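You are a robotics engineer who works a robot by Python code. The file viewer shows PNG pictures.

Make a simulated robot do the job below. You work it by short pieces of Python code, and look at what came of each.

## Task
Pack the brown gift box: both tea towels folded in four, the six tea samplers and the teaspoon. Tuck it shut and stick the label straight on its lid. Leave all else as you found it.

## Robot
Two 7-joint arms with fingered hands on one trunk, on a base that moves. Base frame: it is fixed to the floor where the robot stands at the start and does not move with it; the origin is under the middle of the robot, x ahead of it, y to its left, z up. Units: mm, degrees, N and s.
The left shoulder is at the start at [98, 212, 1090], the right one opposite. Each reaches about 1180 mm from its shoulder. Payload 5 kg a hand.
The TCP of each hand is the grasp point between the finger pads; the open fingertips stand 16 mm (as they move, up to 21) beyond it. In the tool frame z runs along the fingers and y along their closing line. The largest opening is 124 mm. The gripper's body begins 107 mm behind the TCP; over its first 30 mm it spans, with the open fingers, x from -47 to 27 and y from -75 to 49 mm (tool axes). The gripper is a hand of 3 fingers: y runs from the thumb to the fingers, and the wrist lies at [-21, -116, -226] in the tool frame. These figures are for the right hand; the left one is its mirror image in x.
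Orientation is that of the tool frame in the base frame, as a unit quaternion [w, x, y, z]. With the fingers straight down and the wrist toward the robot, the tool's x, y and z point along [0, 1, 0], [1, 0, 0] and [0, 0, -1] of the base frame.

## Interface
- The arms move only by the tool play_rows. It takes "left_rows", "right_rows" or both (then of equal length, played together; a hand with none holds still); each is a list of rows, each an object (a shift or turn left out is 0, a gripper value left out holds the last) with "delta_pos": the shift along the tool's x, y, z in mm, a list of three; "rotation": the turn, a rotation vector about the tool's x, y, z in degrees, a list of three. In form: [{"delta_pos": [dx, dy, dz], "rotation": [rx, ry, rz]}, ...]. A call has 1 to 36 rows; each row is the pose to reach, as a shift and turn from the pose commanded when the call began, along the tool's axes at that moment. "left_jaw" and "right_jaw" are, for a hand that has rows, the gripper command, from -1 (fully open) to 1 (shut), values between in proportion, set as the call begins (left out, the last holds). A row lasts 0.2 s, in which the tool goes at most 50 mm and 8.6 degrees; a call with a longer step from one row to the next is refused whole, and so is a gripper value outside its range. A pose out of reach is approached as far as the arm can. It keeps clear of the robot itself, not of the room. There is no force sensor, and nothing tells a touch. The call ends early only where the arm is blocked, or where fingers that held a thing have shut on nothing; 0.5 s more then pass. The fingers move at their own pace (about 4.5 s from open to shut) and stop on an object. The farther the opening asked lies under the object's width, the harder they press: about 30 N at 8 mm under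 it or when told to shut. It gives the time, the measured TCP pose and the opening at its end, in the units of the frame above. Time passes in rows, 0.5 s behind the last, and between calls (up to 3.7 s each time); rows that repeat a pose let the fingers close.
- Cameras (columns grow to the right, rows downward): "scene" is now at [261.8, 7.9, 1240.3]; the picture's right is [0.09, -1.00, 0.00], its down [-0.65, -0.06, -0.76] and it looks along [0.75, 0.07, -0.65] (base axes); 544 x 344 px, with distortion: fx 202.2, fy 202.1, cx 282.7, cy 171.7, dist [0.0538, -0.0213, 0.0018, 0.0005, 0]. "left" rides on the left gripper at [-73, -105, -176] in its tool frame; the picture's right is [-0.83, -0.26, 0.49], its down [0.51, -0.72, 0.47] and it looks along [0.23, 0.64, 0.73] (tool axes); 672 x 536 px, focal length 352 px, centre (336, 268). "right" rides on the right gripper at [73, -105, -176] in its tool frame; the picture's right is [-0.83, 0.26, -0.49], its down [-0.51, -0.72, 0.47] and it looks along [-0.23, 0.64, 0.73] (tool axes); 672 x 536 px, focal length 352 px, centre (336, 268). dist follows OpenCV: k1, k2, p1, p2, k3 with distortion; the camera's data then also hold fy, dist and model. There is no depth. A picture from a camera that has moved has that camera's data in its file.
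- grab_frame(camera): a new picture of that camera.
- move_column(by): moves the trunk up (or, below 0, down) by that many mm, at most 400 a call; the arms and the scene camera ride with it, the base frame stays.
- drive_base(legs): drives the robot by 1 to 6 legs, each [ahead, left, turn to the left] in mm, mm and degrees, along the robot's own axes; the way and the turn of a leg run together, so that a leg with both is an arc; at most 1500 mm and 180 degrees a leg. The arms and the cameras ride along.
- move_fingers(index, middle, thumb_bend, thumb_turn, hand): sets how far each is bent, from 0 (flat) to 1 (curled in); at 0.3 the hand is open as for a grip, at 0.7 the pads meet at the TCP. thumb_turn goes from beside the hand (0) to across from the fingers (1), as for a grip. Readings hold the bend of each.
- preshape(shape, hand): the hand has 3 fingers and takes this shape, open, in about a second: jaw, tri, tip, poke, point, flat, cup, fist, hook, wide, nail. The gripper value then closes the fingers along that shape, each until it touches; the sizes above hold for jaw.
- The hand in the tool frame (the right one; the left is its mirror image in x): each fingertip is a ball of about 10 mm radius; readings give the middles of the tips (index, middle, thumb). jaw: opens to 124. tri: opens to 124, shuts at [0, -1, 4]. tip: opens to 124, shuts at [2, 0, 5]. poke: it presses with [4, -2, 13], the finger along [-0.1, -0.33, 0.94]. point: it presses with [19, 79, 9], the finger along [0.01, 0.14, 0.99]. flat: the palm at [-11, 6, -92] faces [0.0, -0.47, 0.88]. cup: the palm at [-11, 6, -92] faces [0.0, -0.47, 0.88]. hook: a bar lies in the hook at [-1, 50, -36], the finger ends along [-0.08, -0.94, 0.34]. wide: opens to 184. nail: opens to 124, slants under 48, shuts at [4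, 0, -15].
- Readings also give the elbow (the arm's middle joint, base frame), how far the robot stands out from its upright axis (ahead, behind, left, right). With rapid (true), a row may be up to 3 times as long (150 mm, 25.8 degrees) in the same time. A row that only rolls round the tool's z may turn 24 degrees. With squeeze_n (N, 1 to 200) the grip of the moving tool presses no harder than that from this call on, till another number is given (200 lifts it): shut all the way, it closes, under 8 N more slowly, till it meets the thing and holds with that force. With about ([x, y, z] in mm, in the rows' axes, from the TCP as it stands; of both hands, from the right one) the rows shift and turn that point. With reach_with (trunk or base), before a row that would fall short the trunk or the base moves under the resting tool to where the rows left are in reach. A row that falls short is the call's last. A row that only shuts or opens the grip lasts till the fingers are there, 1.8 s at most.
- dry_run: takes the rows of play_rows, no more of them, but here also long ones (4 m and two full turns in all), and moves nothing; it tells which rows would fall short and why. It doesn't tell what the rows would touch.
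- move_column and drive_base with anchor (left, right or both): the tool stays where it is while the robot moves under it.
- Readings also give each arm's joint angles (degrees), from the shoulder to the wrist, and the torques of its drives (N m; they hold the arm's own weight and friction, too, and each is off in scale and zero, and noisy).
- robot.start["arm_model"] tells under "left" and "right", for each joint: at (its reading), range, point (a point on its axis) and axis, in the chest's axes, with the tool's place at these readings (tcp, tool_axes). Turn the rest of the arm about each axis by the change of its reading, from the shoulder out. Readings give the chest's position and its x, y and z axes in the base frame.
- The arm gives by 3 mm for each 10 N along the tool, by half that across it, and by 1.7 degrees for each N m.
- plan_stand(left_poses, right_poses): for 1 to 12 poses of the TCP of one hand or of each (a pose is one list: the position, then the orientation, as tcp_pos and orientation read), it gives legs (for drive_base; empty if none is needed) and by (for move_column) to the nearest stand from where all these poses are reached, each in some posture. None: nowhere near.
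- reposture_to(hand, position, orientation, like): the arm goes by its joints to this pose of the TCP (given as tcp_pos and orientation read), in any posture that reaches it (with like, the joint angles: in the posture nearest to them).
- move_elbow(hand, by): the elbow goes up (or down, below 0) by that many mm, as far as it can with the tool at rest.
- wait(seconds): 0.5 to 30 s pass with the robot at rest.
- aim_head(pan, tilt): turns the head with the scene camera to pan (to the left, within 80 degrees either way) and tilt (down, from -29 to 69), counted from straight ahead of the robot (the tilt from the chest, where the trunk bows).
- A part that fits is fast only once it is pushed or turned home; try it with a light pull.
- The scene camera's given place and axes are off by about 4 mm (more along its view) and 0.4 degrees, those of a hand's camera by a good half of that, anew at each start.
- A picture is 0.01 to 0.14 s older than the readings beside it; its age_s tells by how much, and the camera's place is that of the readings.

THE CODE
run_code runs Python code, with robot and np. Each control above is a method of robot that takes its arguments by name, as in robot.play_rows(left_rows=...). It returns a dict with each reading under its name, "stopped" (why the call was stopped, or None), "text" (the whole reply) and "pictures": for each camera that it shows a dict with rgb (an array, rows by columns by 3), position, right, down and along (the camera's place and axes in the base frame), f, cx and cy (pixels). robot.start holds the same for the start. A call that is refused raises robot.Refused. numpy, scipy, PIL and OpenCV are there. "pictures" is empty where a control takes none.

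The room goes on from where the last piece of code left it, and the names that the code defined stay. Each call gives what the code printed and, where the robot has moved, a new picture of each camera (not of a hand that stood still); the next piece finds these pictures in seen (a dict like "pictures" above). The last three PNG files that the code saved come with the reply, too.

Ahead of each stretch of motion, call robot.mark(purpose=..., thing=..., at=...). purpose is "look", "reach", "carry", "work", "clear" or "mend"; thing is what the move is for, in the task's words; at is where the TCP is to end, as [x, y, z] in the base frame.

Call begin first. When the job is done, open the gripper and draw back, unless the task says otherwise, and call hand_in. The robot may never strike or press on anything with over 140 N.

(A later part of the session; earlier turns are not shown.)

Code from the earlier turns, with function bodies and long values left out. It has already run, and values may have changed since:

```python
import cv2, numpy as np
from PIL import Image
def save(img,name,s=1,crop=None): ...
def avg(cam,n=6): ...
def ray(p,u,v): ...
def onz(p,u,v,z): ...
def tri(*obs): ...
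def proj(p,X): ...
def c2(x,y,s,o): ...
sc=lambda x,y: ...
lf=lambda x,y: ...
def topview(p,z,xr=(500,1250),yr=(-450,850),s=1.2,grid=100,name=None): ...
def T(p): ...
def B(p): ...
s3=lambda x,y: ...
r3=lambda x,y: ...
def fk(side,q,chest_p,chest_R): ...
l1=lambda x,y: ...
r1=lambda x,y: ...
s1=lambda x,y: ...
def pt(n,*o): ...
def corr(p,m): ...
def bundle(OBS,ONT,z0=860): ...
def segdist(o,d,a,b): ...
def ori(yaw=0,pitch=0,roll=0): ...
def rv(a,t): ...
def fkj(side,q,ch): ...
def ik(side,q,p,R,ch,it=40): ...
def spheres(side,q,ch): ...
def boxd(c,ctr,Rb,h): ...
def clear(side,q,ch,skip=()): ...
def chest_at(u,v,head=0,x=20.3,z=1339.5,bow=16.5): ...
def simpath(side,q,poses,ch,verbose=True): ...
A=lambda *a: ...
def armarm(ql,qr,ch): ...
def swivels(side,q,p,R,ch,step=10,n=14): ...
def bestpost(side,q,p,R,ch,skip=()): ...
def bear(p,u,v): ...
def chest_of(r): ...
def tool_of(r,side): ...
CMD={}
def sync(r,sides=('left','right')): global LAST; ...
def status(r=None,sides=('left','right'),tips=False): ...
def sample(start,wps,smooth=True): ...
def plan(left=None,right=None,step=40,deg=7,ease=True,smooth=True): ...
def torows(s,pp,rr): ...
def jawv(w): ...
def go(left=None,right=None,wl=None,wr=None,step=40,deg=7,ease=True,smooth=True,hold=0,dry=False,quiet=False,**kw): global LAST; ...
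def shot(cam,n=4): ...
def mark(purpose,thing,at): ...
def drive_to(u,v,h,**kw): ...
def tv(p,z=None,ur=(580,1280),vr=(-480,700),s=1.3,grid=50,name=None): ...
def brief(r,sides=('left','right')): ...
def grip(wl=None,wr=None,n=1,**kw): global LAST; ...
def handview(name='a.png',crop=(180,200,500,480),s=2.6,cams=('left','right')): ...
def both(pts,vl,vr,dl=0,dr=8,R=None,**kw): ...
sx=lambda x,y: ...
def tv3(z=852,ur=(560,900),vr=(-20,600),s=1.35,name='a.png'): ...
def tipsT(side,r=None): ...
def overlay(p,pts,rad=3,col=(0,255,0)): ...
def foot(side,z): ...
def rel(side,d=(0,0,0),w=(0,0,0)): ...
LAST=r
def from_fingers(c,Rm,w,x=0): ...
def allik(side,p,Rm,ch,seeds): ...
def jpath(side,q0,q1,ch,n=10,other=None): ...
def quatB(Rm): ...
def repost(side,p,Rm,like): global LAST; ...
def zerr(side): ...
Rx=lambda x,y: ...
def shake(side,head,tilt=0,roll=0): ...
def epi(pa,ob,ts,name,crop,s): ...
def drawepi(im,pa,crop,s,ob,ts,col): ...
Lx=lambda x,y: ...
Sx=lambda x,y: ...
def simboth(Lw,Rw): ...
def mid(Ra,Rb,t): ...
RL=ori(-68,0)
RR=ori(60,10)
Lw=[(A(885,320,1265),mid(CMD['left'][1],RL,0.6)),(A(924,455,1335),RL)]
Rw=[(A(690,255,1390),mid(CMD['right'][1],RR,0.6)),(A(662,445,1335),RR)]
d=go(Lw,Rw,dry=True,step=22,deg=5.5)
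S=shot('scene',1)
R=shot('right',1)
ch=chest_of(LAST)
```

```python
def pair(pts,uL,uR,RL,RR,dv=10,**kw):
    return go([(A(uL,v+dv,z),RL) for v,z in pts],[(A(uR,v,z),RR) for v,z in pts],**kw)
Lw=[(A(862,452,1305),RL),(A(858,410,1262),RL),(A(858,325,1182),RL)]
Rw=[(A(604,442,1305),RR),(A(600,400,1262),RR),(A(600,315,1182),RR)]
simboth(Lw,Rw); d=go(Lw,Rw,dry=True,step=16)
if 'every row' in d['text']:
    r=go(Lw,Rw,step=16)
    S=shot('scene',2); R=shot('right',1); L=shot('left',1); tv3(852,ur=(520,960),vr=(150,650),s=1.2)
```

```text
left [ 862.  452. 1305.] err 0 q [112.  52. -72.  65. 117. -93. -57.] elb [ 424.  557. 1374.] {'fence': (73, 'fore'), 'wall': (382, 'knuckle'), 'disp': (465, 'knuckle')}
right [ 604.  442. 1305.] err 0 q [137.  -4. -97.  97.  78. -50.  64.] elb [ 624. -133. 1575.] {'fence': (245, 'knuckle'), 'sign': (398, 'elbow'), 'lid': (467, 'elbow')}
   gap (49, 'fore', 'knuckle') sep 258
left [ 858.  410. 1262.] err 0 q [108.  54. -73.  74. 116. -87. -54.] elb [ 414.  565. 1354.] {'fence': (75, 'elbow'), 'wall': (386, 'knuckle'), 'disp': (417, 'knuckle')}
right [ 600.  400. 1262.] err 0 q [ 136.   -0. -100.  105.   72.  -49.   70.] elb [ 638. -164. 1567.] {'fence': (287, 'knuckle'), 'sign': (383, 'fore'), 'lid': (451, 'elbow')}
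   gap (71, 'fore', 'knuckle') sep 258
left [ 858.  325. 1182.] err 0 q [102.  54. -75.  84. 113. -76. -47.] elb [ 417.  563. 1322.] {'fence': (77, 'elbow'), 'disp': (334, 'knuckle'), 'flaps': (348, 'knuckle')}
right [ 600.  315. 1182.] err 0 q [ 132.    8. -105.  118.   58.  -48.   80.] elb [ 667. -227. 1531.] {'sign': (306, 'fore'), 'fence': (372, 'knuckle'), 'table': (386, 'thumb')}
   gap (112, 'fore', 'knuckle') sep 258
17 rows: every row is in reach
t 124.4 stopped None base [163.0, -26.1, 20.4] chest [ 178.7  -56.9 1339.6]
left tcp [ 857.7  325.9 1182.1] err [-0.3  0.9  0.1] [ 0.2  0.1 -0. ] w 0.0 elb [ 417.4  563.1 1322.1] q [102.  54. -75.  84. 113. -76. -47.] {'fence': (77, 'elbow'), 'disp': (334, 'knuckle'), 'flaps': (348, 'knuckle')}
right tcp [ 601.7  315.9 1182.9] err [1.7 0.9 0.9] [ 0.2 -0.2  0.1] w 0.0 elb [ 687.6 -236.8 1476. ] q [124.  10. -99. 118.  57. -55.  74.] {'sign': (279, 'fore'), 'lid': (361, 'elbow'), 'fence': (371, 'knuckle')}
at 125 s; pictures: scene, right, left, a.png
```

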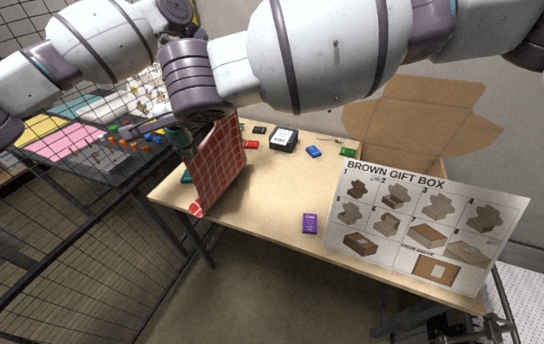

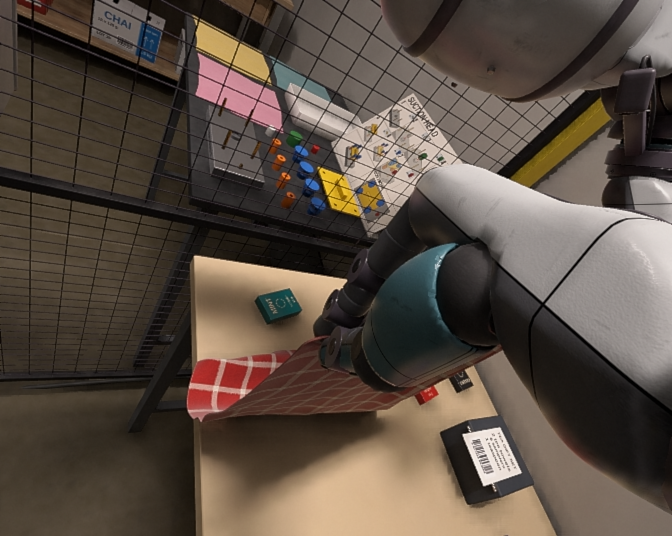

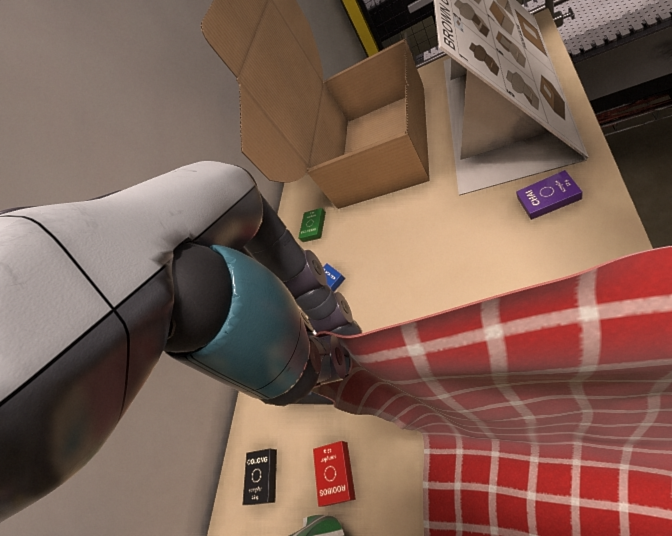

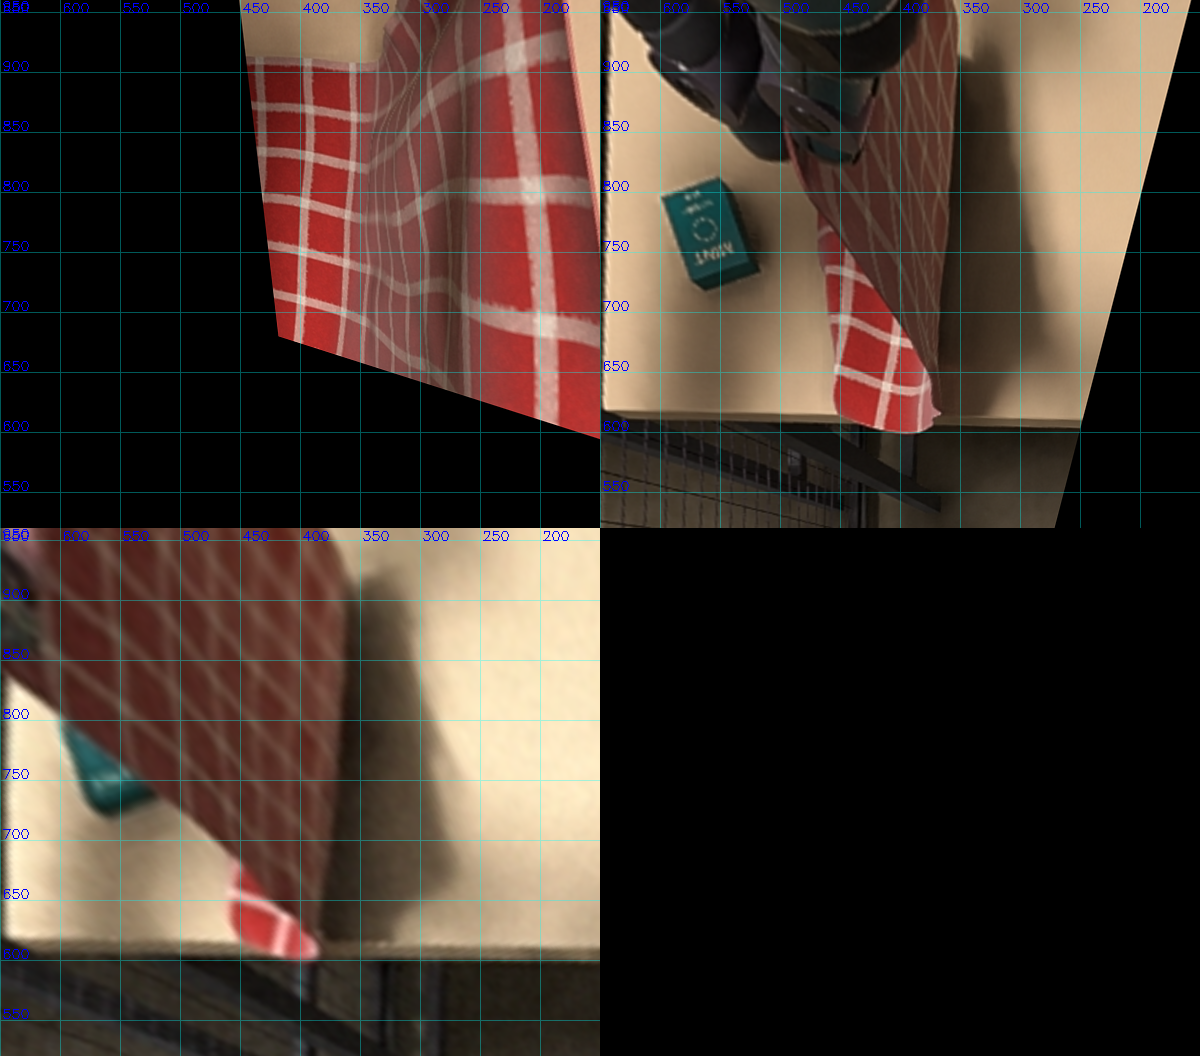

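```python
pts=[(590,350,1250),(560,425,1296),(556,395,1258),(560,320,1182),(590,200,1060),(625,115,985)]
Lw=[(A(u+256,v+10,z),RL) for u,v,z in pts]; Rw=[(A(u,v,z),RR) for u,v,z in pts]
simboth(Lw[1::2],Rw[1::2]); d=go(Lw,Rw,dry=True,step=20)
if 'every row' in d['text']:
    r=go(Lw,Rw,step=20)
    S=shot('scene',2); R=shot('right',1); L=shot('left',1); tv3(852,ur=(520,960),vr=(50,650),s=1.2)
```

```text
left [ 816.  435. 1296.] err 0 q [110.  58. -72.  77. 118. -90. -53.] elb [ 380.  583. 1363.] {'fence': (57, 'elbow'), 'wall': (428, 'knuckle'), 'disp': (468, 'knuckle')}
right [ 560.  425. 1296.] err 0 q [132.  -3. -91. 103.  71. -59.  68.] elb [ 645. -136. 1539.] {'fence': (262, 'knuckle'), 'sign': (358, 'elbow'), 'lid': (430, 'elbow')}
   gap (64, 'fore', 'knuckle') sep 256
left [ 816.  330. 1182.] err 0 q [102.  59. -75.  91. 114. -75. -46.] elb [ 380.  584. 1321.] {'fence': (56, 'elbow'), 'disp': (353, 'knuckle'), 'sign': (357, 'knuckle')}
right [ 560.  320. 1182.] err 0 q [126.   7. -98. 121.  56. -58.  80.] elb [ 682. -215. 1487.] {'sign': (297, 'elbow'), 'fence': (367, 'knuckle'), 'lid': (371, 'elbow')}
   gap (112, 'upper', 'cam') sep 256
left [881. 125. 985.] err 0 q [ 92.  40. -83.  89.  99. -55. -36.] elb [ 494.  492. 1240.] {'fence': (148, 'elbow'), 'sign': (157, 'knuckle'), 'disp': (172, 'knuckle')}
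right [625. 115. 985.] err 0 q [ 110.   33. -116.  133.   26.  -48.   78.] elb [ 681. -427. 1344.] {'sign': (128, 'fore'), 'table': (187, 'thumb'), 'bfront': (298, 'fore')}
   gap (123, 'cam', 'knuckle') sep 256
32 rows: every row is in reach
t 136.0 stopped None base [163.0, -26.1, 20.4] chest [ 178.6  -57.  1339.9]
left tcp [881.7 124.4 984.4] err [ 0.7 -0.6 -0.6] [0.  0.  0.2] w 0.0 elb [ 493.7  491.4 1238.9] q [ 92.  40. -83.  89.  99. -55. -36.] {'fence': (149, 'elbow'), 'sign': (158, 'knuckle'), 'disp': (171, 'knuckle')}
right tcp [626.3 115.4 985.9] err [1.3 0.4 0.9] [ 0.3 -0.2  0.2] w 0.0 elb [ 681.  -424.3 1351. ] q [ 111.   32. -117.  133.   25.  -48.   79.] {'sign': (130, 'fore'), 'bfront': (300, 'fore'), 'bleft': (302, 'fore')}
at 137 s; pictures: scene, right, left, a.png
```

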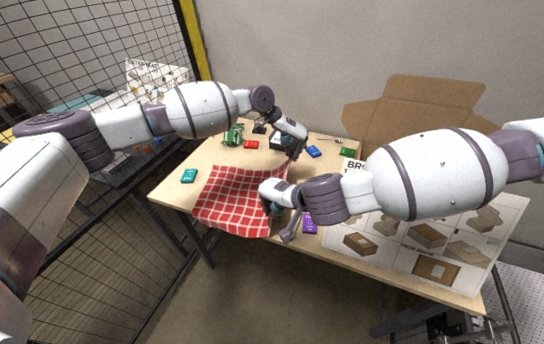

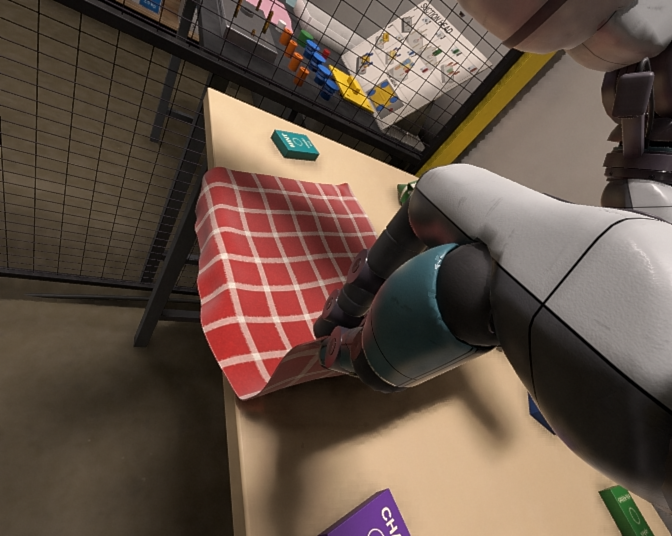

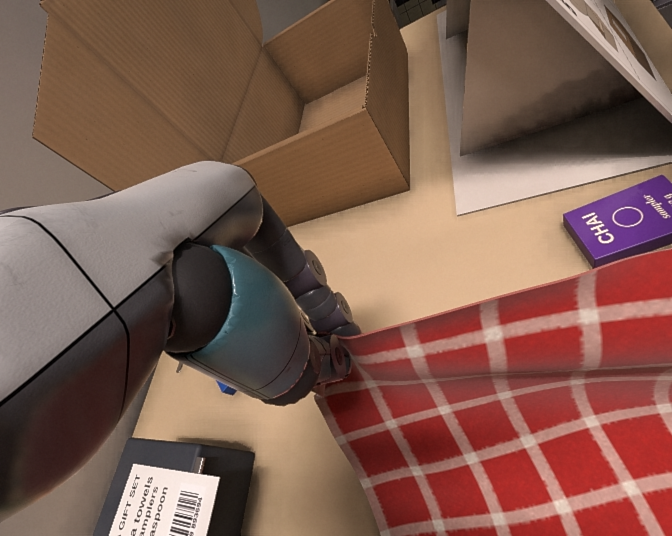

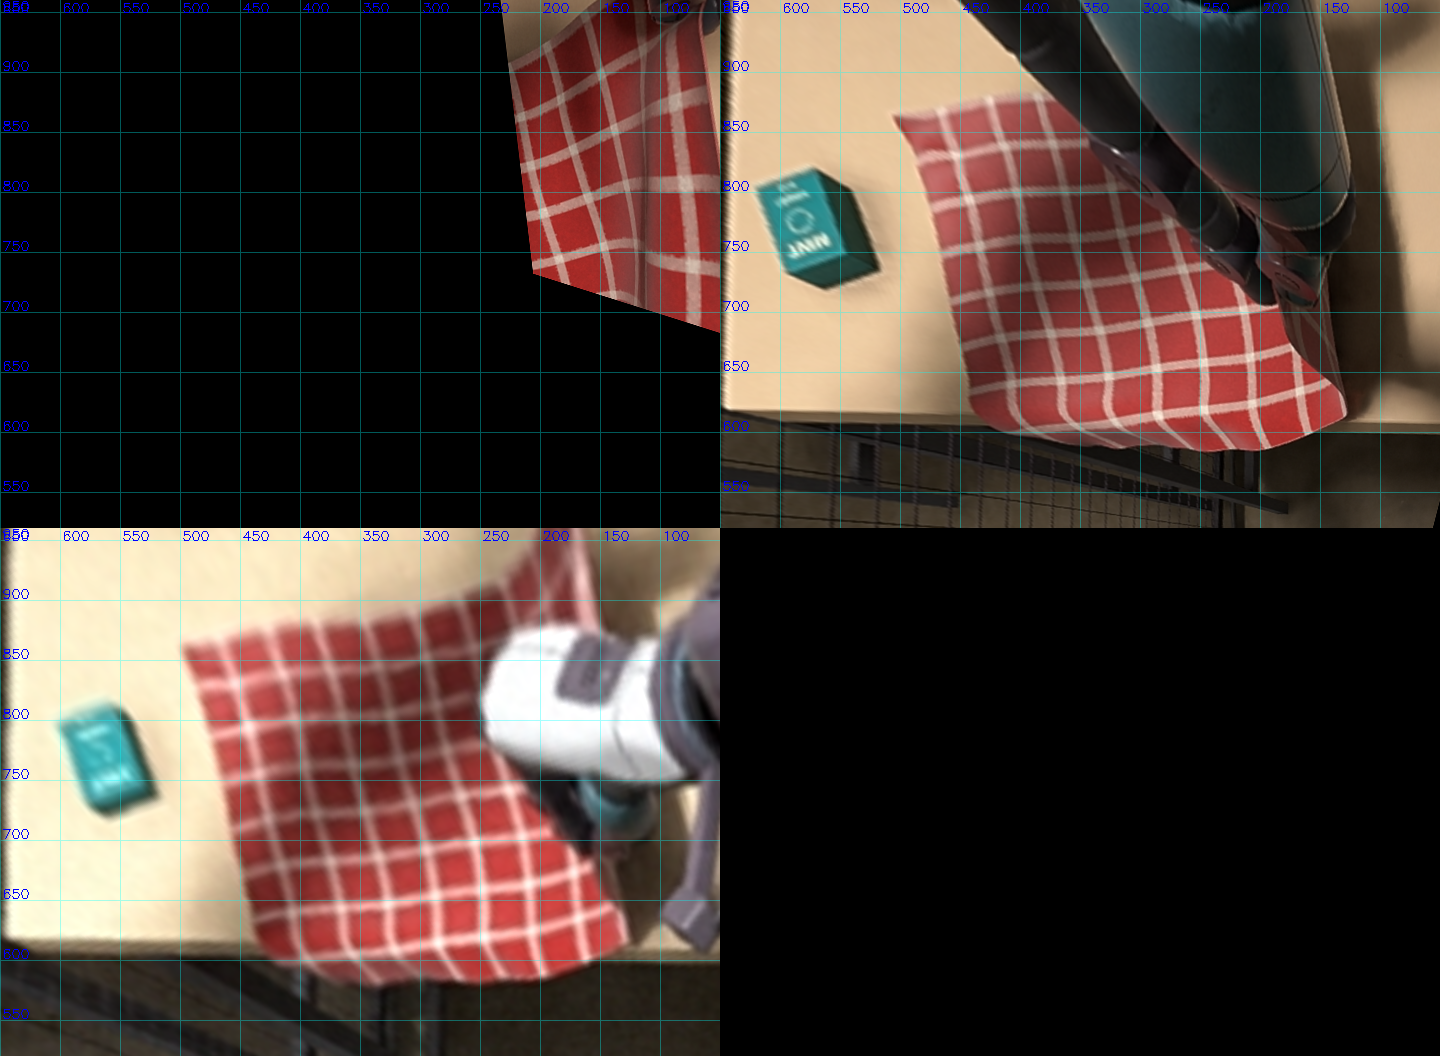

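```python
Lw=[(A(880,150,1030),ori(-62,0)),(A(740,380,1040),ori(-40,20)),(A(560,460,930),ori(-30,55)),(A(545,455,845),ori(-30,72))]
simpath('left',LAST['left_joint angles'],Lw,chest_of(LAST)); d=go(Lw,dry=True,step=35)
```

```text
left [ 880.  150. 1030.] err 0 q [ 95.  44. -82.  92.  98. -56. -28.] elb [ 478.  512. 1264.] {'fence': (128, 'elbow'), 'sign': (175, 'knuckle'), 'flaps': (191, 'knuckle')}
left [ 740.  380. 1040.] err 0 q [ 79.  81. -75. 110. 117. -29. -43.] elb [ 192.  632. 1293.] {'fence': (8, 'elbow'), 'table': (229, 'thumb'), 'disp': (321, 'knuckle')}
left [560. 460. 930.] err 0 q [ -24.   49.   23.  106.  160.  -43. -110.] elb [ -60.  494. 1080.] {'fence': (73, 'fore'), 'table': (134, 'thumb'), 'disp': (512, 'knuckle')}
left [545. 455. 845.] err 0 q [ -11.   34.   17.   88.  162.  -66. -122.] elb [-24. 407. 972.] {'fence': (79, 'fore'), 'table': (97, 'knuckle'), 'sign': (532, 'knuckle')}
20 rows: every row is in reach
at 139 s; pictures: scene
```

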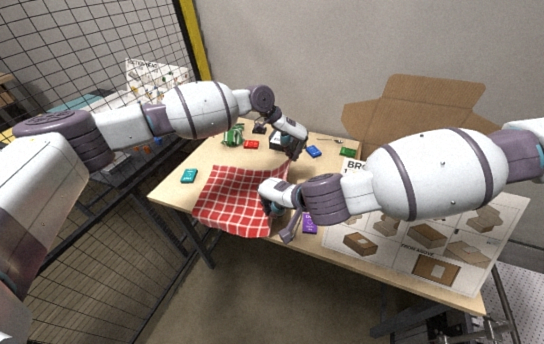

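```python
mark('mend','red tea towel',[545,455,870])
r=go([(A(884,100,965),ori(-66,0))],wl=30,step=8,ease=False,hold=2,quiet=True); brief(r,['left'])
Lw=[(A(880,130,1040),ori(-62,0)),(A(740,380,1040),ori(-40,20)),(A(560,460,930),ori(-30,55)),(A(535,455,865),ori(-30,70))]
r=go(Lw,wl=56,step=35)
S=shot('scene',2); R=shot('right',1); L=shot('left',2)
save(L['rgb'],'a.png',3.5,(260,200,672,536))
```

```text
left cmd [884. 100. 965.] err [ 0.3 -0.1 -0.1] [0. 0. 0.] w 31.2 [[-8.9, 24.6, 5.3], [16.1, 24.9, 5.6], [0.2, -25.7, 2.8]] [38.98, 3.32, 17.97, 3.38, 0.28, 0.6, -0.01]
t 146.4 stopped None base [163.0, -26.0, 20.4] chest [ 178.7  -56.9 1339.8]
left tcp [534.8 455.3 865.1] err [-0.2  0.3  0.1] [ 0.1 -0.3  0.1] w 53.8 elb [ 26.2 279.5 892.1] q [ -2.  15.  38.  92. 131. -77. -98.] {'fence': (78, 'fore'), 'sign': (535, 'knuckle'), 'disp': (545, 'knuckle')}
at 147 s; pictures: scene, left, a.png
```

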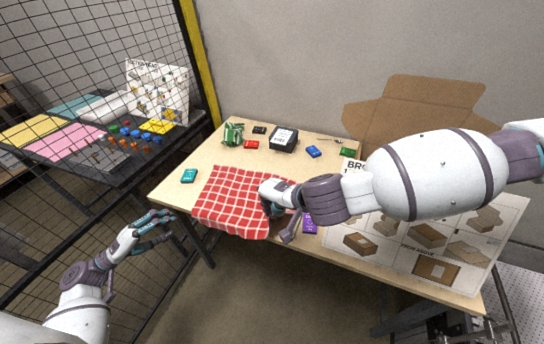

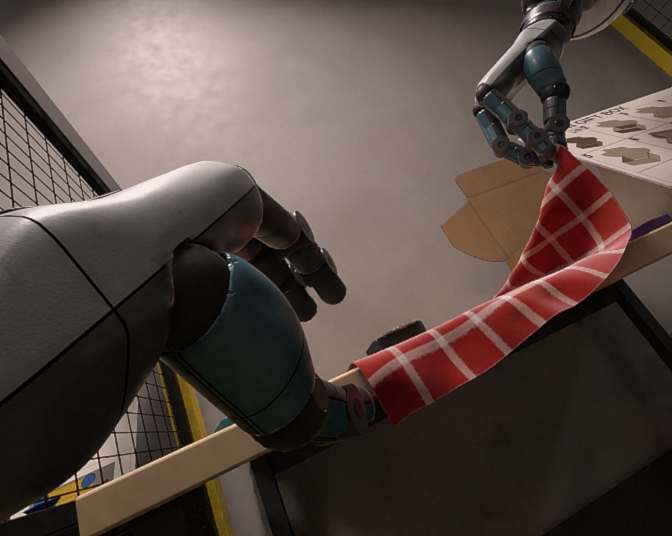

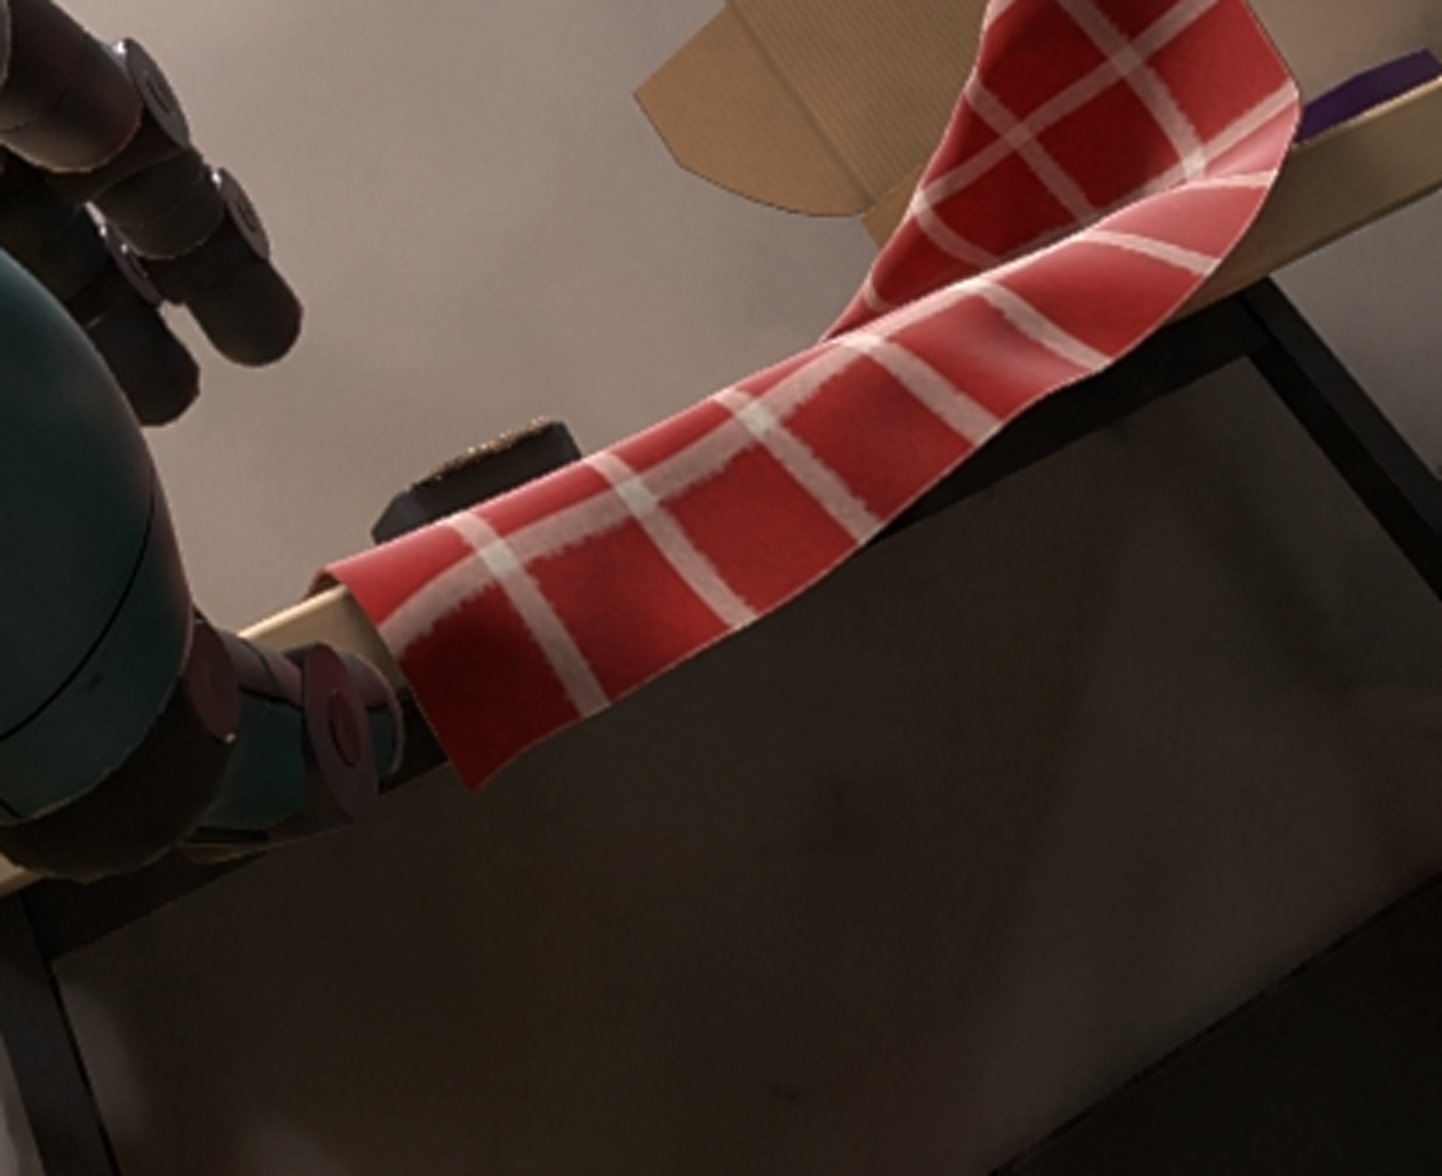

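```python
def onu(p,u,v,uu):
    o,d=ray(p,u,v); o=T(o); d=T(d); return o+d*(uu-o[0])/d[0]
Lx=lambda x,y:(L,*c2(x,y,3.5,(260,200)))
print('cam',T(L['position']))
for n,ob in dict(top1=Lx(290,612),top2=(L,76,502),low=(L,82,533),low2=(L,200,478),tip=Lx(473,792),s1=Lx(598,713),s2=Lx(745,625),sideS=Lx(388,640),sideT=Lx(328,568)).items(): print(n,onu(*ob,611),onu(*ob,598))
Sx=lambda x,y:(S,x,y)
save(S['rgb'],'a.png',14,(170,190,260,250)); LA=L
```

```text
cam [327.1 491.6 828.2]
top1 [611.  444.7 854.4] [598.  446.8 853.2]
top2 [611.  636.4 852.3] [598.  629.7 851.2]
low [611.  635.5 833.8] [598.  628.9 833.6]
low2 [611.  562.3 832.2] [598.  559.1 832.1]
tip [611.  424.5 804.7] [598.  427.5 805.8]
s1 [611. 391. 807.] [598.  395.6 808. ]
s2 [611.  349.2 809. ] [598.  355.7 809.9]
sideS [611.  427.1 840. ] [598.  430.  839.5]
sideT [611.  432.6 859.7] [598.  435.3 858.3]
at 147 s; pictures: a.png
```

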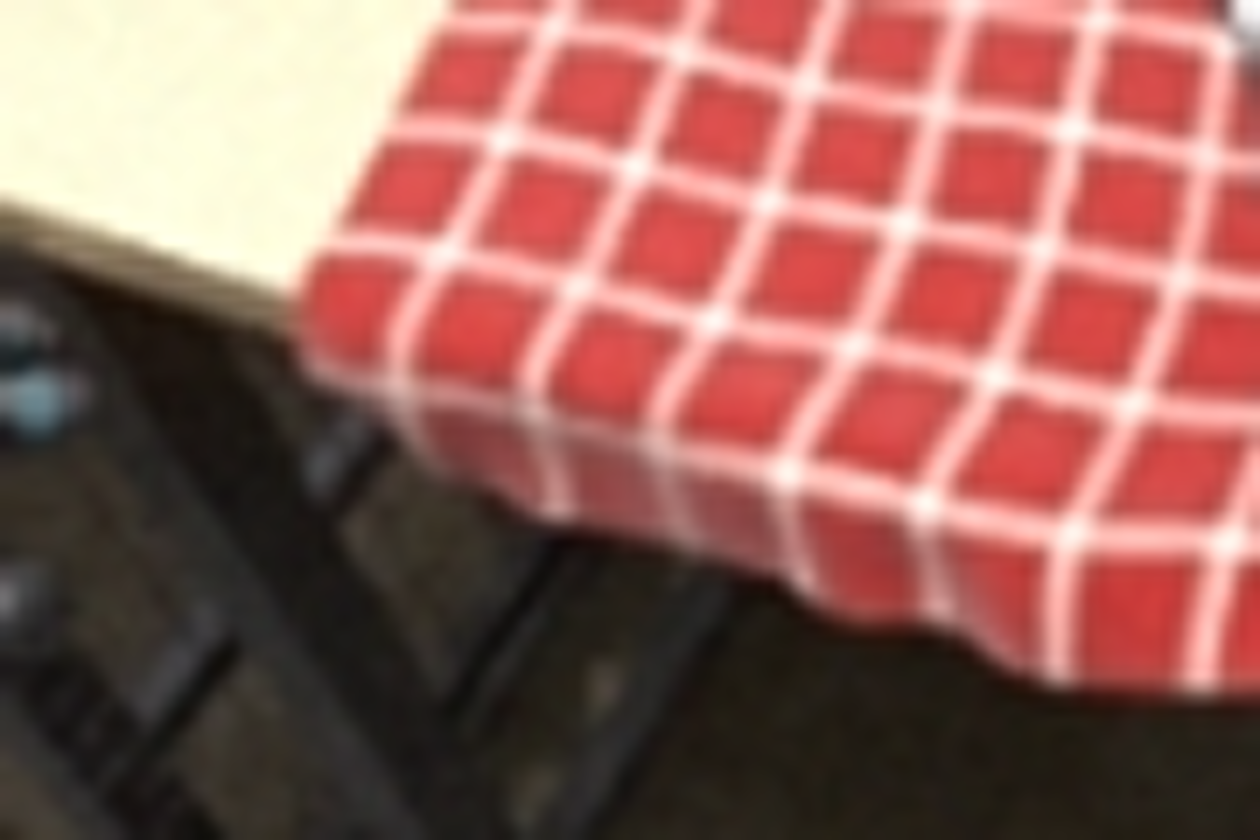

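```python
pt('s1',Lx(598,713),(S,*c2(440,475,14,(170,190)))); pt('s2',Lx(745,625),(S,*c2(556,520,14,(170,190))))
Rg=ori(-30,78)
def from_thumb(c,Rm,w): return np.array(c,float)-Rm@A(0,-(w+20)/2,3.5)
Lw=[(from_thumb(c,Rg,72),Rg) for c in [(560,420,792),(590,410,787),(626,405,787),(621,405,808),(597,407,818)]]
simpath('left',LAST['left_joint angles'],Lw[2:3],chest_of(LAST)); d=go(Lw,dry=True,step=12)
if 'every row' in d['text']:
    mark('mend','red tea towel',Lw[-1][0])
    r=go(Lw,wl=72,step=11); print(tipsT('left'))
    L=shot('left',1); S=shot('scene',2)
    Image.fromarray(np.hstack([cv2.resize(S['rgb'][180:260,160:250],None,fx=9,fy=9,interpolation=cv2.INTER_CUBIC),cv2.resize(L['rgb'][240:480,240:500],None,fx=3,fy=3,interpolation=cv2.INTER_CUBIC)])).save('a.png')
```

```text
s1 [599.1 396.  808.4] [0.9, 0.9]
s2 [596.2 357.5 810.6] [1.0, 1.0]
left [631.3 401.9 832.7] err 0 q [   8.   10.   32.   83.  131.  -78. -106.] elb [114. 249. 866.] {'table': (14, 'knuckle'), 'fence': (134, 'fore'), 'disp': (443, 'knuckle')}
16 rows: every row is in reach
t 155.0 stopped None base [163.0, -26.1, 20.4] chest [ 178.2  -56.9 1339.8]
left tcp [602.4 403.9 864. ] err [ 0.1 -0.   0.3] [-0.1  0.1  0. ] w 69.4 elb [ 84.1 243.  870.2] q [   5.   10.   34.   90.  132.  -76. -102.] {'fence': (132, 'fore'), 'disp': (472, 'knuckle'), 'sign': (474, 'knuckle')}
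[[610.7 388.8 907.3]
 [622.8 410.8 908. ]
 [597.  407.6 817.2]]
at 156 s; pictures: scene, left, a.png
```

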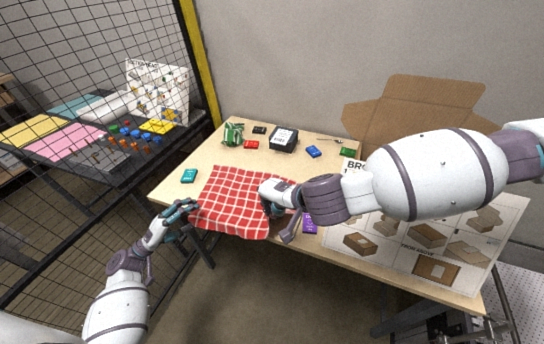

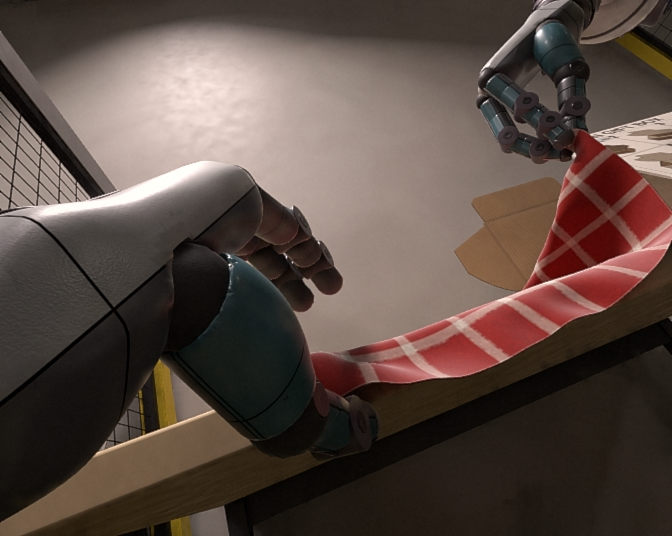

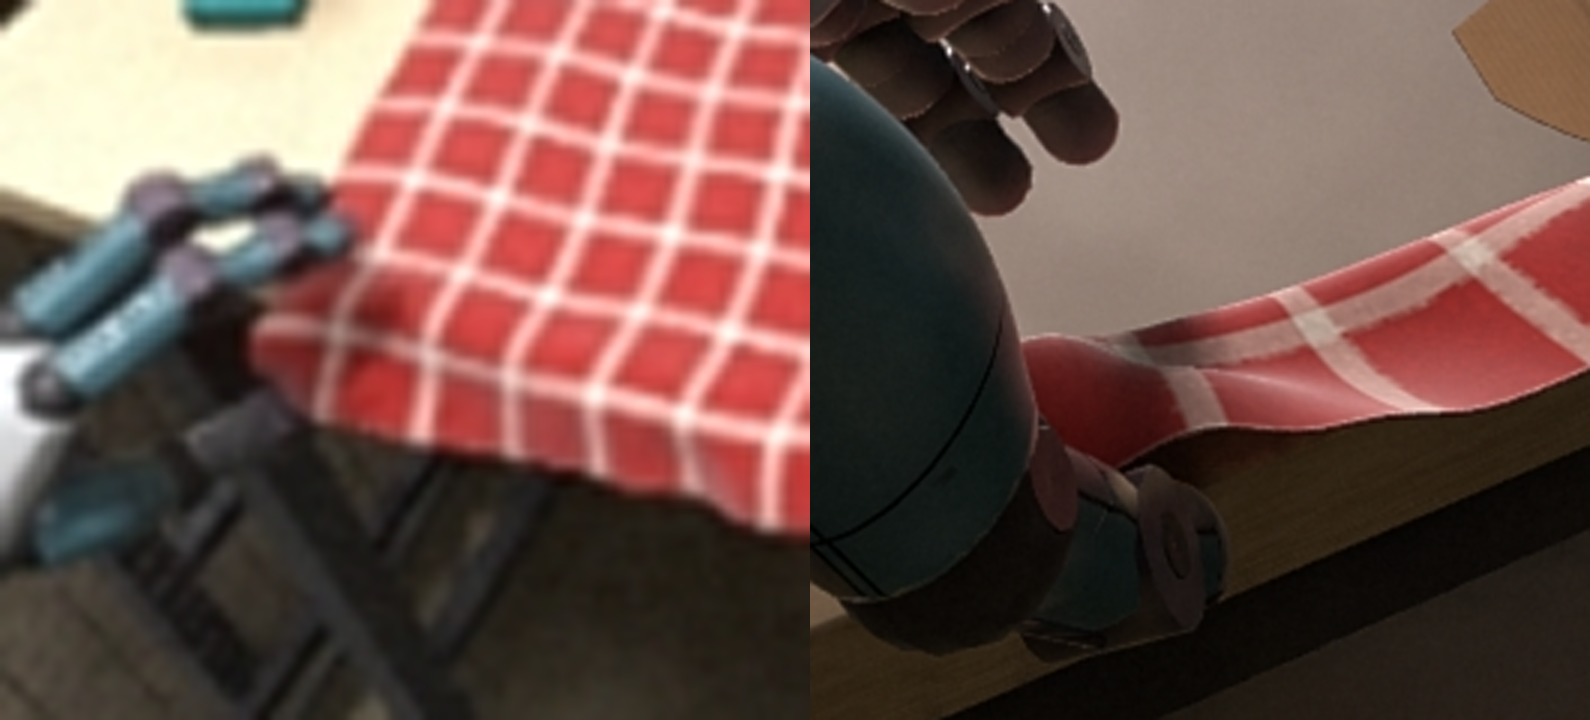

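```python
r=go([rel('left',w=(-19,1,3))],step=7,quiet=True)
L=shot('left',1); S=shot('scene',2)
def two(name='a.png',sc=(160,180,250,260),lc=(240,240,500,480),hand=None):
    h=hand or L
    a=S['rgb'][sc[1]:sc[3],sc[0]:sc[2]]; b=h['rgb'][lc[1]:lc[3],lc[0]:lc[2]]
    f=lambda x:cv2.resize(x,(int(x.shape[1]*720/x.shape[0]),720),interpolation=cv2.INTER_CUBIC)
    Image.fromarray(np.hstack([f(a),f(b)])).save(name)
two()
```

```text
at 161 s; pictures: scene, left, a.png
```

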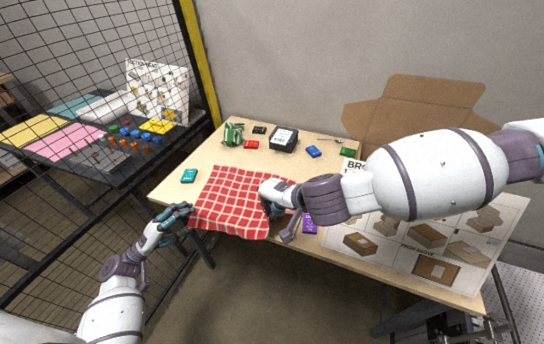

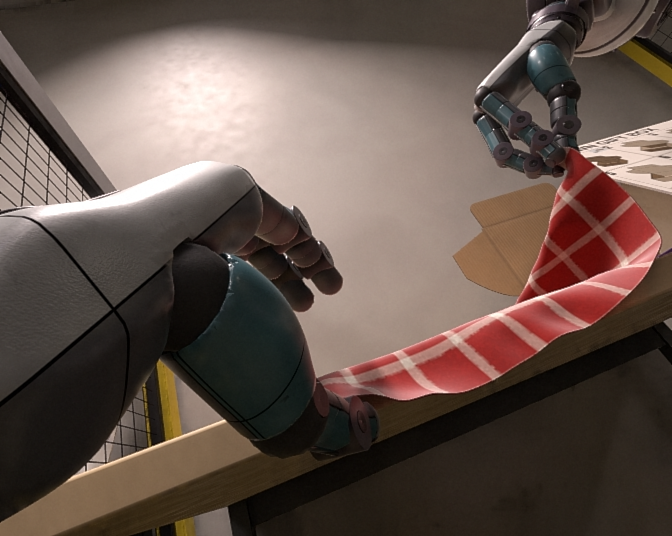

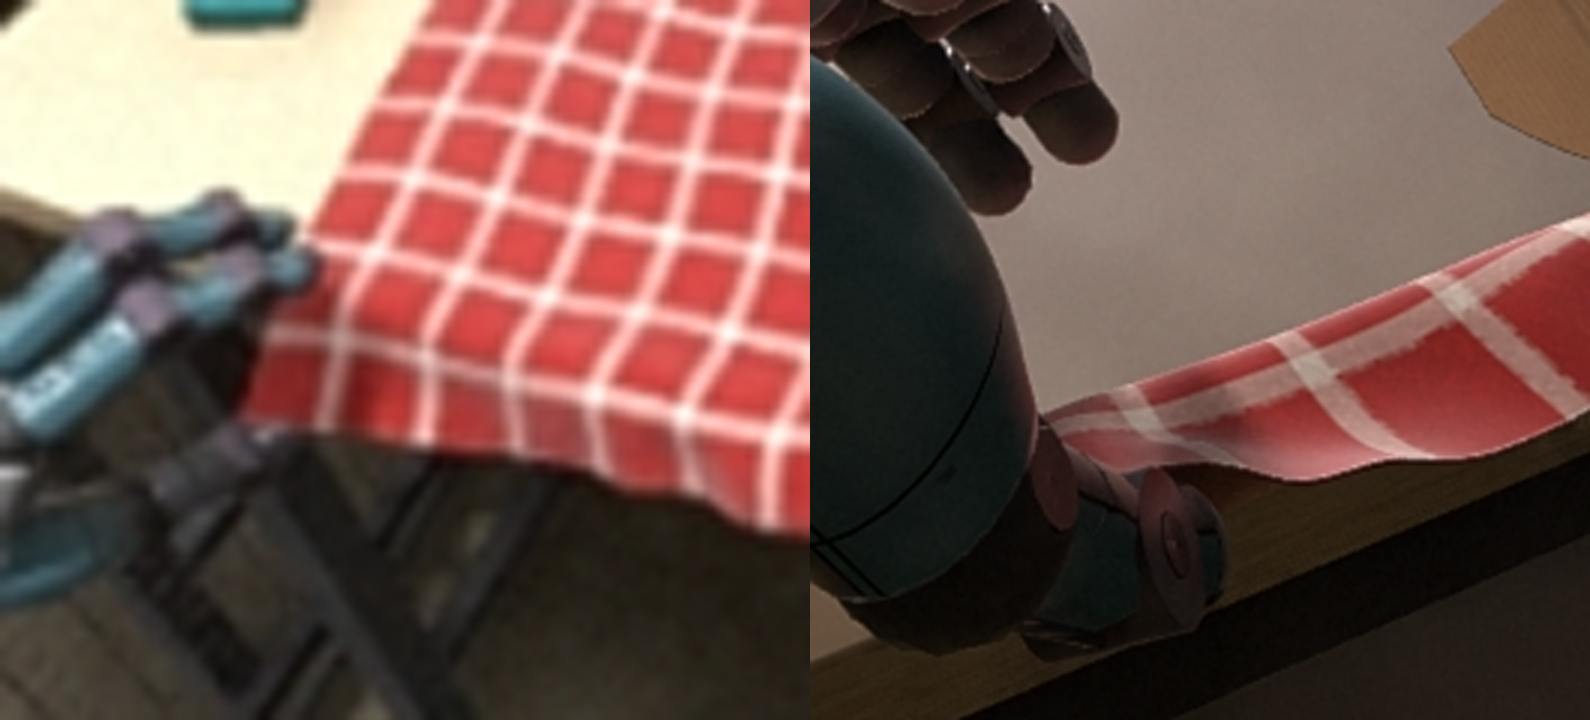

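```python
r=go([rel('left',w=(-6,0,-7))],wl=0,step=0.9,ease=False,hold=3,quiet=True); brief(r,['left']); print(tipsT('left'))
L=shot('left',1); S=shot('scene',2); two()
print(CMD['right'][0])
```

```text
left cmd [577.3 404.9 859.7] err [0.8 0.  0.2] [-0.1  0.2 -0.1] w 0.0 [[-7.7, 3.4, 4.7], [16.9, -1.2, 3.0], [0.6, -10.3, 4.5]] [3.22, 16.33, 3.79, 14.53, 1.21, -0.76, 0.05]
[[578.9 395.6 862.3]
 [588.9 418.2 858. ]
 [580.4 404.3 848.9]]
[625. 115. 985.]
at 166 s; pictures: scene, left, a.png
```

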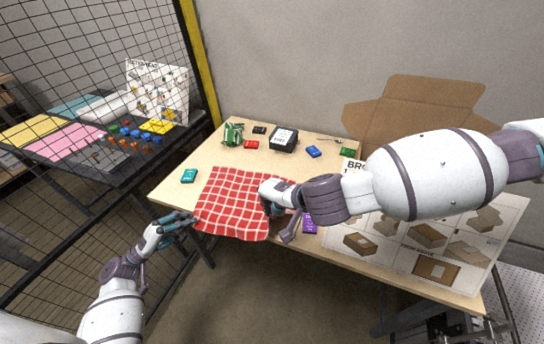

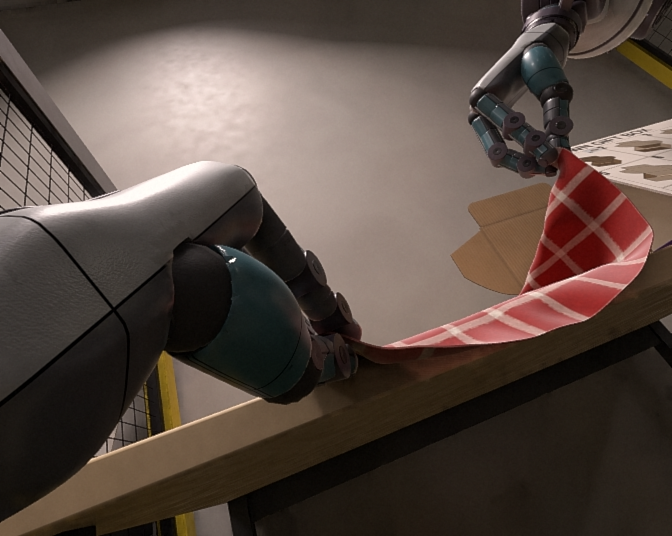

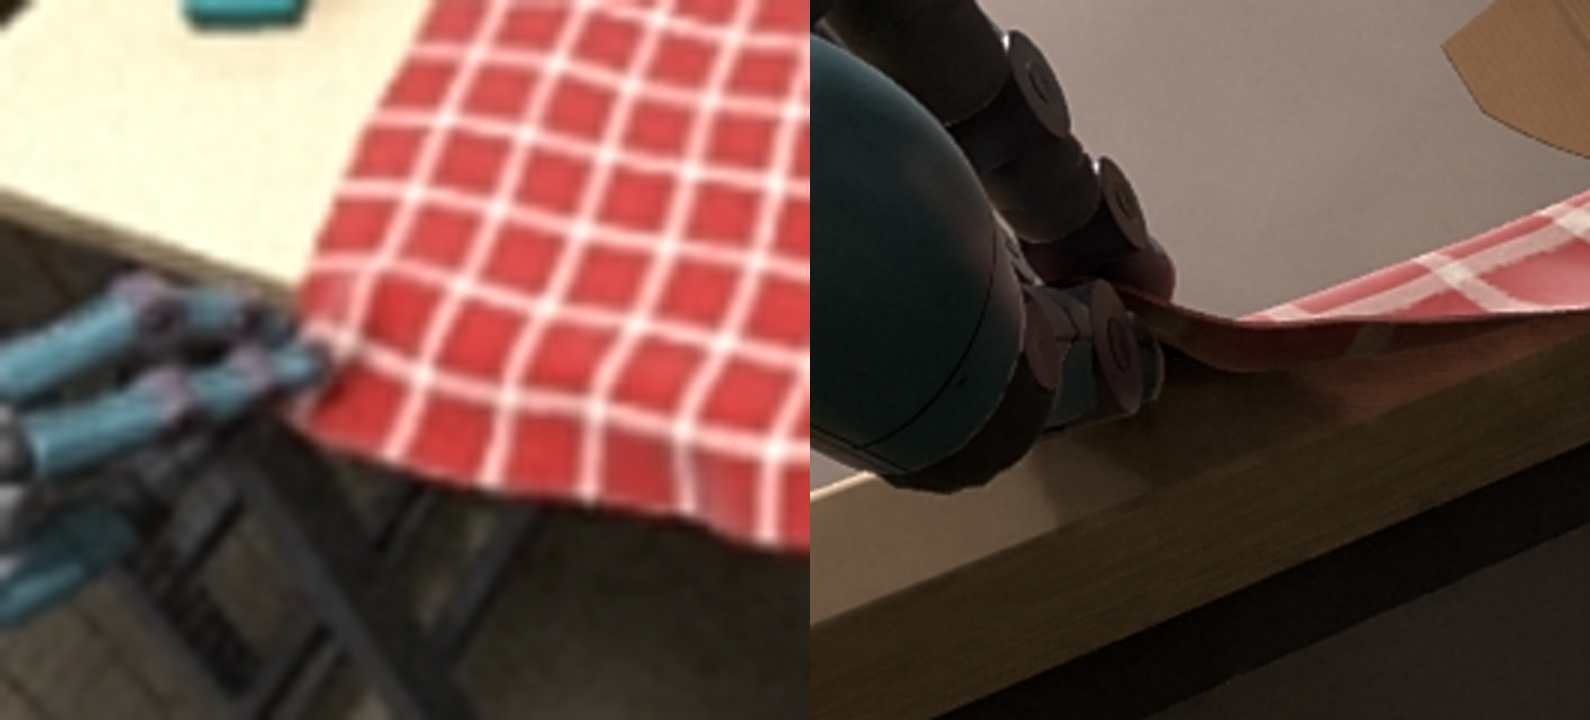

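```python
RL=ori(-22,30); RR=ori(25,30)
Lw=[(A(578,408,920),ori(-30,70)),(A(620,455,1060),ori(-25,45)),(A(645,480,1180),RL)]
Rw=[(A(626,105,1010),ori(54,13)),(A(640,80,1090),ori(36,24)),(A(650,70,1180),RR)]
fut=[(830,1000),(690,880)]
simboth(Lw+[(A(u,480,z),RL) for u,z in fut],Rw+[(A(u,70,z),RR) for u,z in fut]); d=go(Lw,Rw,dry=True,step=24,deg=6)
if 'every row' in d['text']:
    mark('work','red tea towel',Lw[-1][0])
    r=go(Lw,Rw,step=24,deg=6)
```

```text
left [578. 408. 920.] err 0 q [ -1.  13.  35. 103. 127. -68. -92.] elb [ 34. 265. 886.] {'table': (99, 'thumb'), 'fence': (125, 'fore'), 'sign': (487, 'knuckle')}
right [ 626.  105. 1010.] err 0 q [ 110.   34. -114.  136.   22.  -55.   84.] elb [ 676. -440. 1344.] {'sign': (145, 'fore'), 'table': (209, 'thumb'), 'bfront': (313, 'palm')}
   gap (301, 'upper', 'cam') sep 320
left [ 620.  455. 1060.] err 0 q [ -6.  40.  35. 120. 105. -47. -51.] elb [  7. 458. 997.] {'fence': (101, 'fore'), 'table': (222, 'thumb'), 'disp': (481, 'knuckle')}
right [ 640.   80. 1090.] err 26 q [ 120.   31. -117.  141.   18.  -73.  105.] elb [ 678. -413. 1418.] {'sign': (161, 'knuckle'), 'table': (271, 'thumb'), 'bfront': (322, 'knuckle')}
   gap (321, 'upper', 'cam') sep 377
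left [ 645.  480. 1180.] err 0 q [ -6.  63.  40. 121.  95. -50. -20.] elb [  49.  579. 1142.] {'fence': (57, 'fore'), 'table': (357, 'thumb'), 'disp': (517, 'knuckle')}
right [ 650.   70. 1180.] err 44 q [ 155.   11. -133.  141.   34.  -69.  137.] elb [ 571. -274. 1672.] {'sign': (202, 'knuckle'), 'table': (360, 'thumb'), 'bfront': (377, 'knuckle')}
   gap (312, 'upper', 'cam') sep 410
left [ 830.  480. 1000.] err 0 q [ 31.  60. -13.  96.  92. -35. -34.] elb [ 199.  574. 1102.] {'fence': (60, 'fore'), 'table': (175, 'thumb'), 'disp': (288, 'knuckle')}
right [ 830.   70. 1000.] err 0 q [ 129.   16. -145.  122.    3.  -66.  138.] elb [ 682. -309. 1487.] {'sign': (34, 'palm'), 'bfront': (173, 'knuckle'), 'bleft': (173, 'knuckle')}
   gap (362, 'cam', 'cam') sep 410
left [690. 480. 880.] err 0 q [ -1.  57.   5. 103. 105. -28. -54.] elb [  63.  549. 1080.] {'table': (55, 'thumb'), 'fence': (72, 'fore'), 'disp': (365, 'knuckle')}
right [690.  70. 880.] err 0 q [ 111.   11. -146.  127.   -5.  -89.  139.] elb [ 710. -262. 1342.] {'table': (55, 'thumb'), 'sign': (62, 'palm'), 'bfront': (229, 'knuckle')}
   gap (362, 'cam', 'cam') sep 410
16 rows: right hand would fall short: row 10, 11, 12, 13, 14, 15, 16 (row 10: joint 4 at its end (1 is at the shoulder); short by 15.0 mm and 3.0 degrees; the last pose is in reach with the trunk moved by -250.0 mm; with reach_with the robot looks for a place from which the rows are in reach)
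left fingertips at the last pose, as now bent (base frame): [[540.0, 590.0, 1177.0], [540.0, 616.0, 1177.0], [530.0, 601.0, 1172.0]]
right fingertips at the last pose, as now bent (base frame): [[623.0, 208.0, 1178.0], [635.0, 186.0, 1177.0], [619.0, 194.0, 1173.0]]
at 166 s; pictures: scene
```

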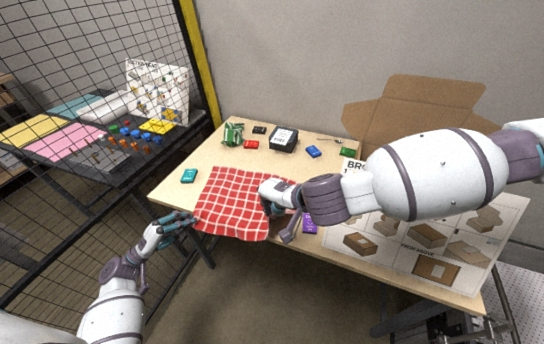

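```python
RL=ori(-22,15); RR=ori(28,8)
Lw=[(A(578,408,920),ori(-30,70)),(A(630,455,1060),ori(-25,40)),(A(670,484,1180),RL)]
Rw=[(A(630,105,1010),ori(54,10)),(A(655,85,1090),ori(40,9)),(A(675,74,1180),RR)]
fL=[(A(850,484,1010),ori(-22,25)),(A(710,484,880),ori(-22,35))]; fR=[(A(855,74,1010),ori(28,20)),(A(715,74,880),ori(28,35))]
simboth(Lw[2:]+fL,Rw[2:]+fR); d=go(Lw+fL,Rw+fR,dry=True,step=24,deg=6)
if 'every row' in d['text']:
    mark('work','red tea towel',Lw[-1][0])
    r=go(Lw,Rw,step=24,deg=6)
```

```text
left [ 670.  484. 1180.] err 0 q [ -0.  78.  30. 117.  94. -55. -11.] elb [  98.  622. 1244.] {'fence': (18, 'elbow'), 'table': (376, 'thumb'), 'disp': (485, 'knuckle')}
right [ 675.   74. 1180.] err 0 q [ 129.   33. -104.  136.   56.  -72.   93.] elb [ 650. -434. 1490.] {'sign': (184, 'knuckle'), 'bfront': (360, 'knuckle'), 'bleft': (360, 'knuckle')}
   gap (336, 'cam', 'cam') sep 410
left [ 850.  484. 1010.] err 0 q [-61. 108.  53.  94. 163. -10. -75.] elb [ 272.  623. 1351.] {'fence': (17, 'elbow'), 'table': (192, 'thumb'), 'disp': (278, 'knuckle')}
right [ 855.   74. 1010.] err 0 q [ 110.   35. -114.  117.   19.  -57.   95.] elb [ 675. -443. 1346.] {'sign': (24, 'wrist'), 'bfront': (169, 'thumb'), 'bleft': (169, 'thumb')}
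   gap (359, 'cam', 'cam') sep 410
left [710. 484. 880.] err 83 q [-61.  94.  45. 108. 163.  -3. -87.] elb [ 155.  635. 1322.] {'fence': (5, 'elbow'), 'table': (109, 'thumb'), 'disp': (352, 'knuckle')}
right [715.  74. 880.] err 0 q [  88.   33. -121.  124.  -23.  -78.  110.] elb [ 653. -432. 1184.] {'table': (47, 'thumb'), 'sign': (50, 'palm'), 'bfront': (213, 'knuckle')}
   gap (367, 'cam', 'cam') sep 410
34 rows: every row is in reach
t 170.1 stopped None base [163.0, -26.1, 20.4] chest [ 179.   -57.  1339.2]
left tcp [ 670.   482.9 1180.1] err [ 0.  -1.1  0.1] [0.1 0.1 0.3] w 0.0 elb [  94.6  624.7 1262.9] q [ -7.  80.  35. 117.  95. -53. -11.] {'fence': (16, 'elbow'), 'disp': (484, 'knuckle'), 'sign': (534, 'knuckle')}
right tcp [ 674.3   74.2 1179.8] err [-0.7  0.2 -0.2] [-0.  -0.2  0.3] w 0.0 elb [ 652.4 -434.9 1483.8] q [ 129.   34. -104.  136.   56.  -73.   92.] {'sign': (184, 'knuckle'), 'bfront': (360, 'knuckle'), 'bleft': (360, 'knuckle')}
at 170 s; pictures: scene, right, left
```

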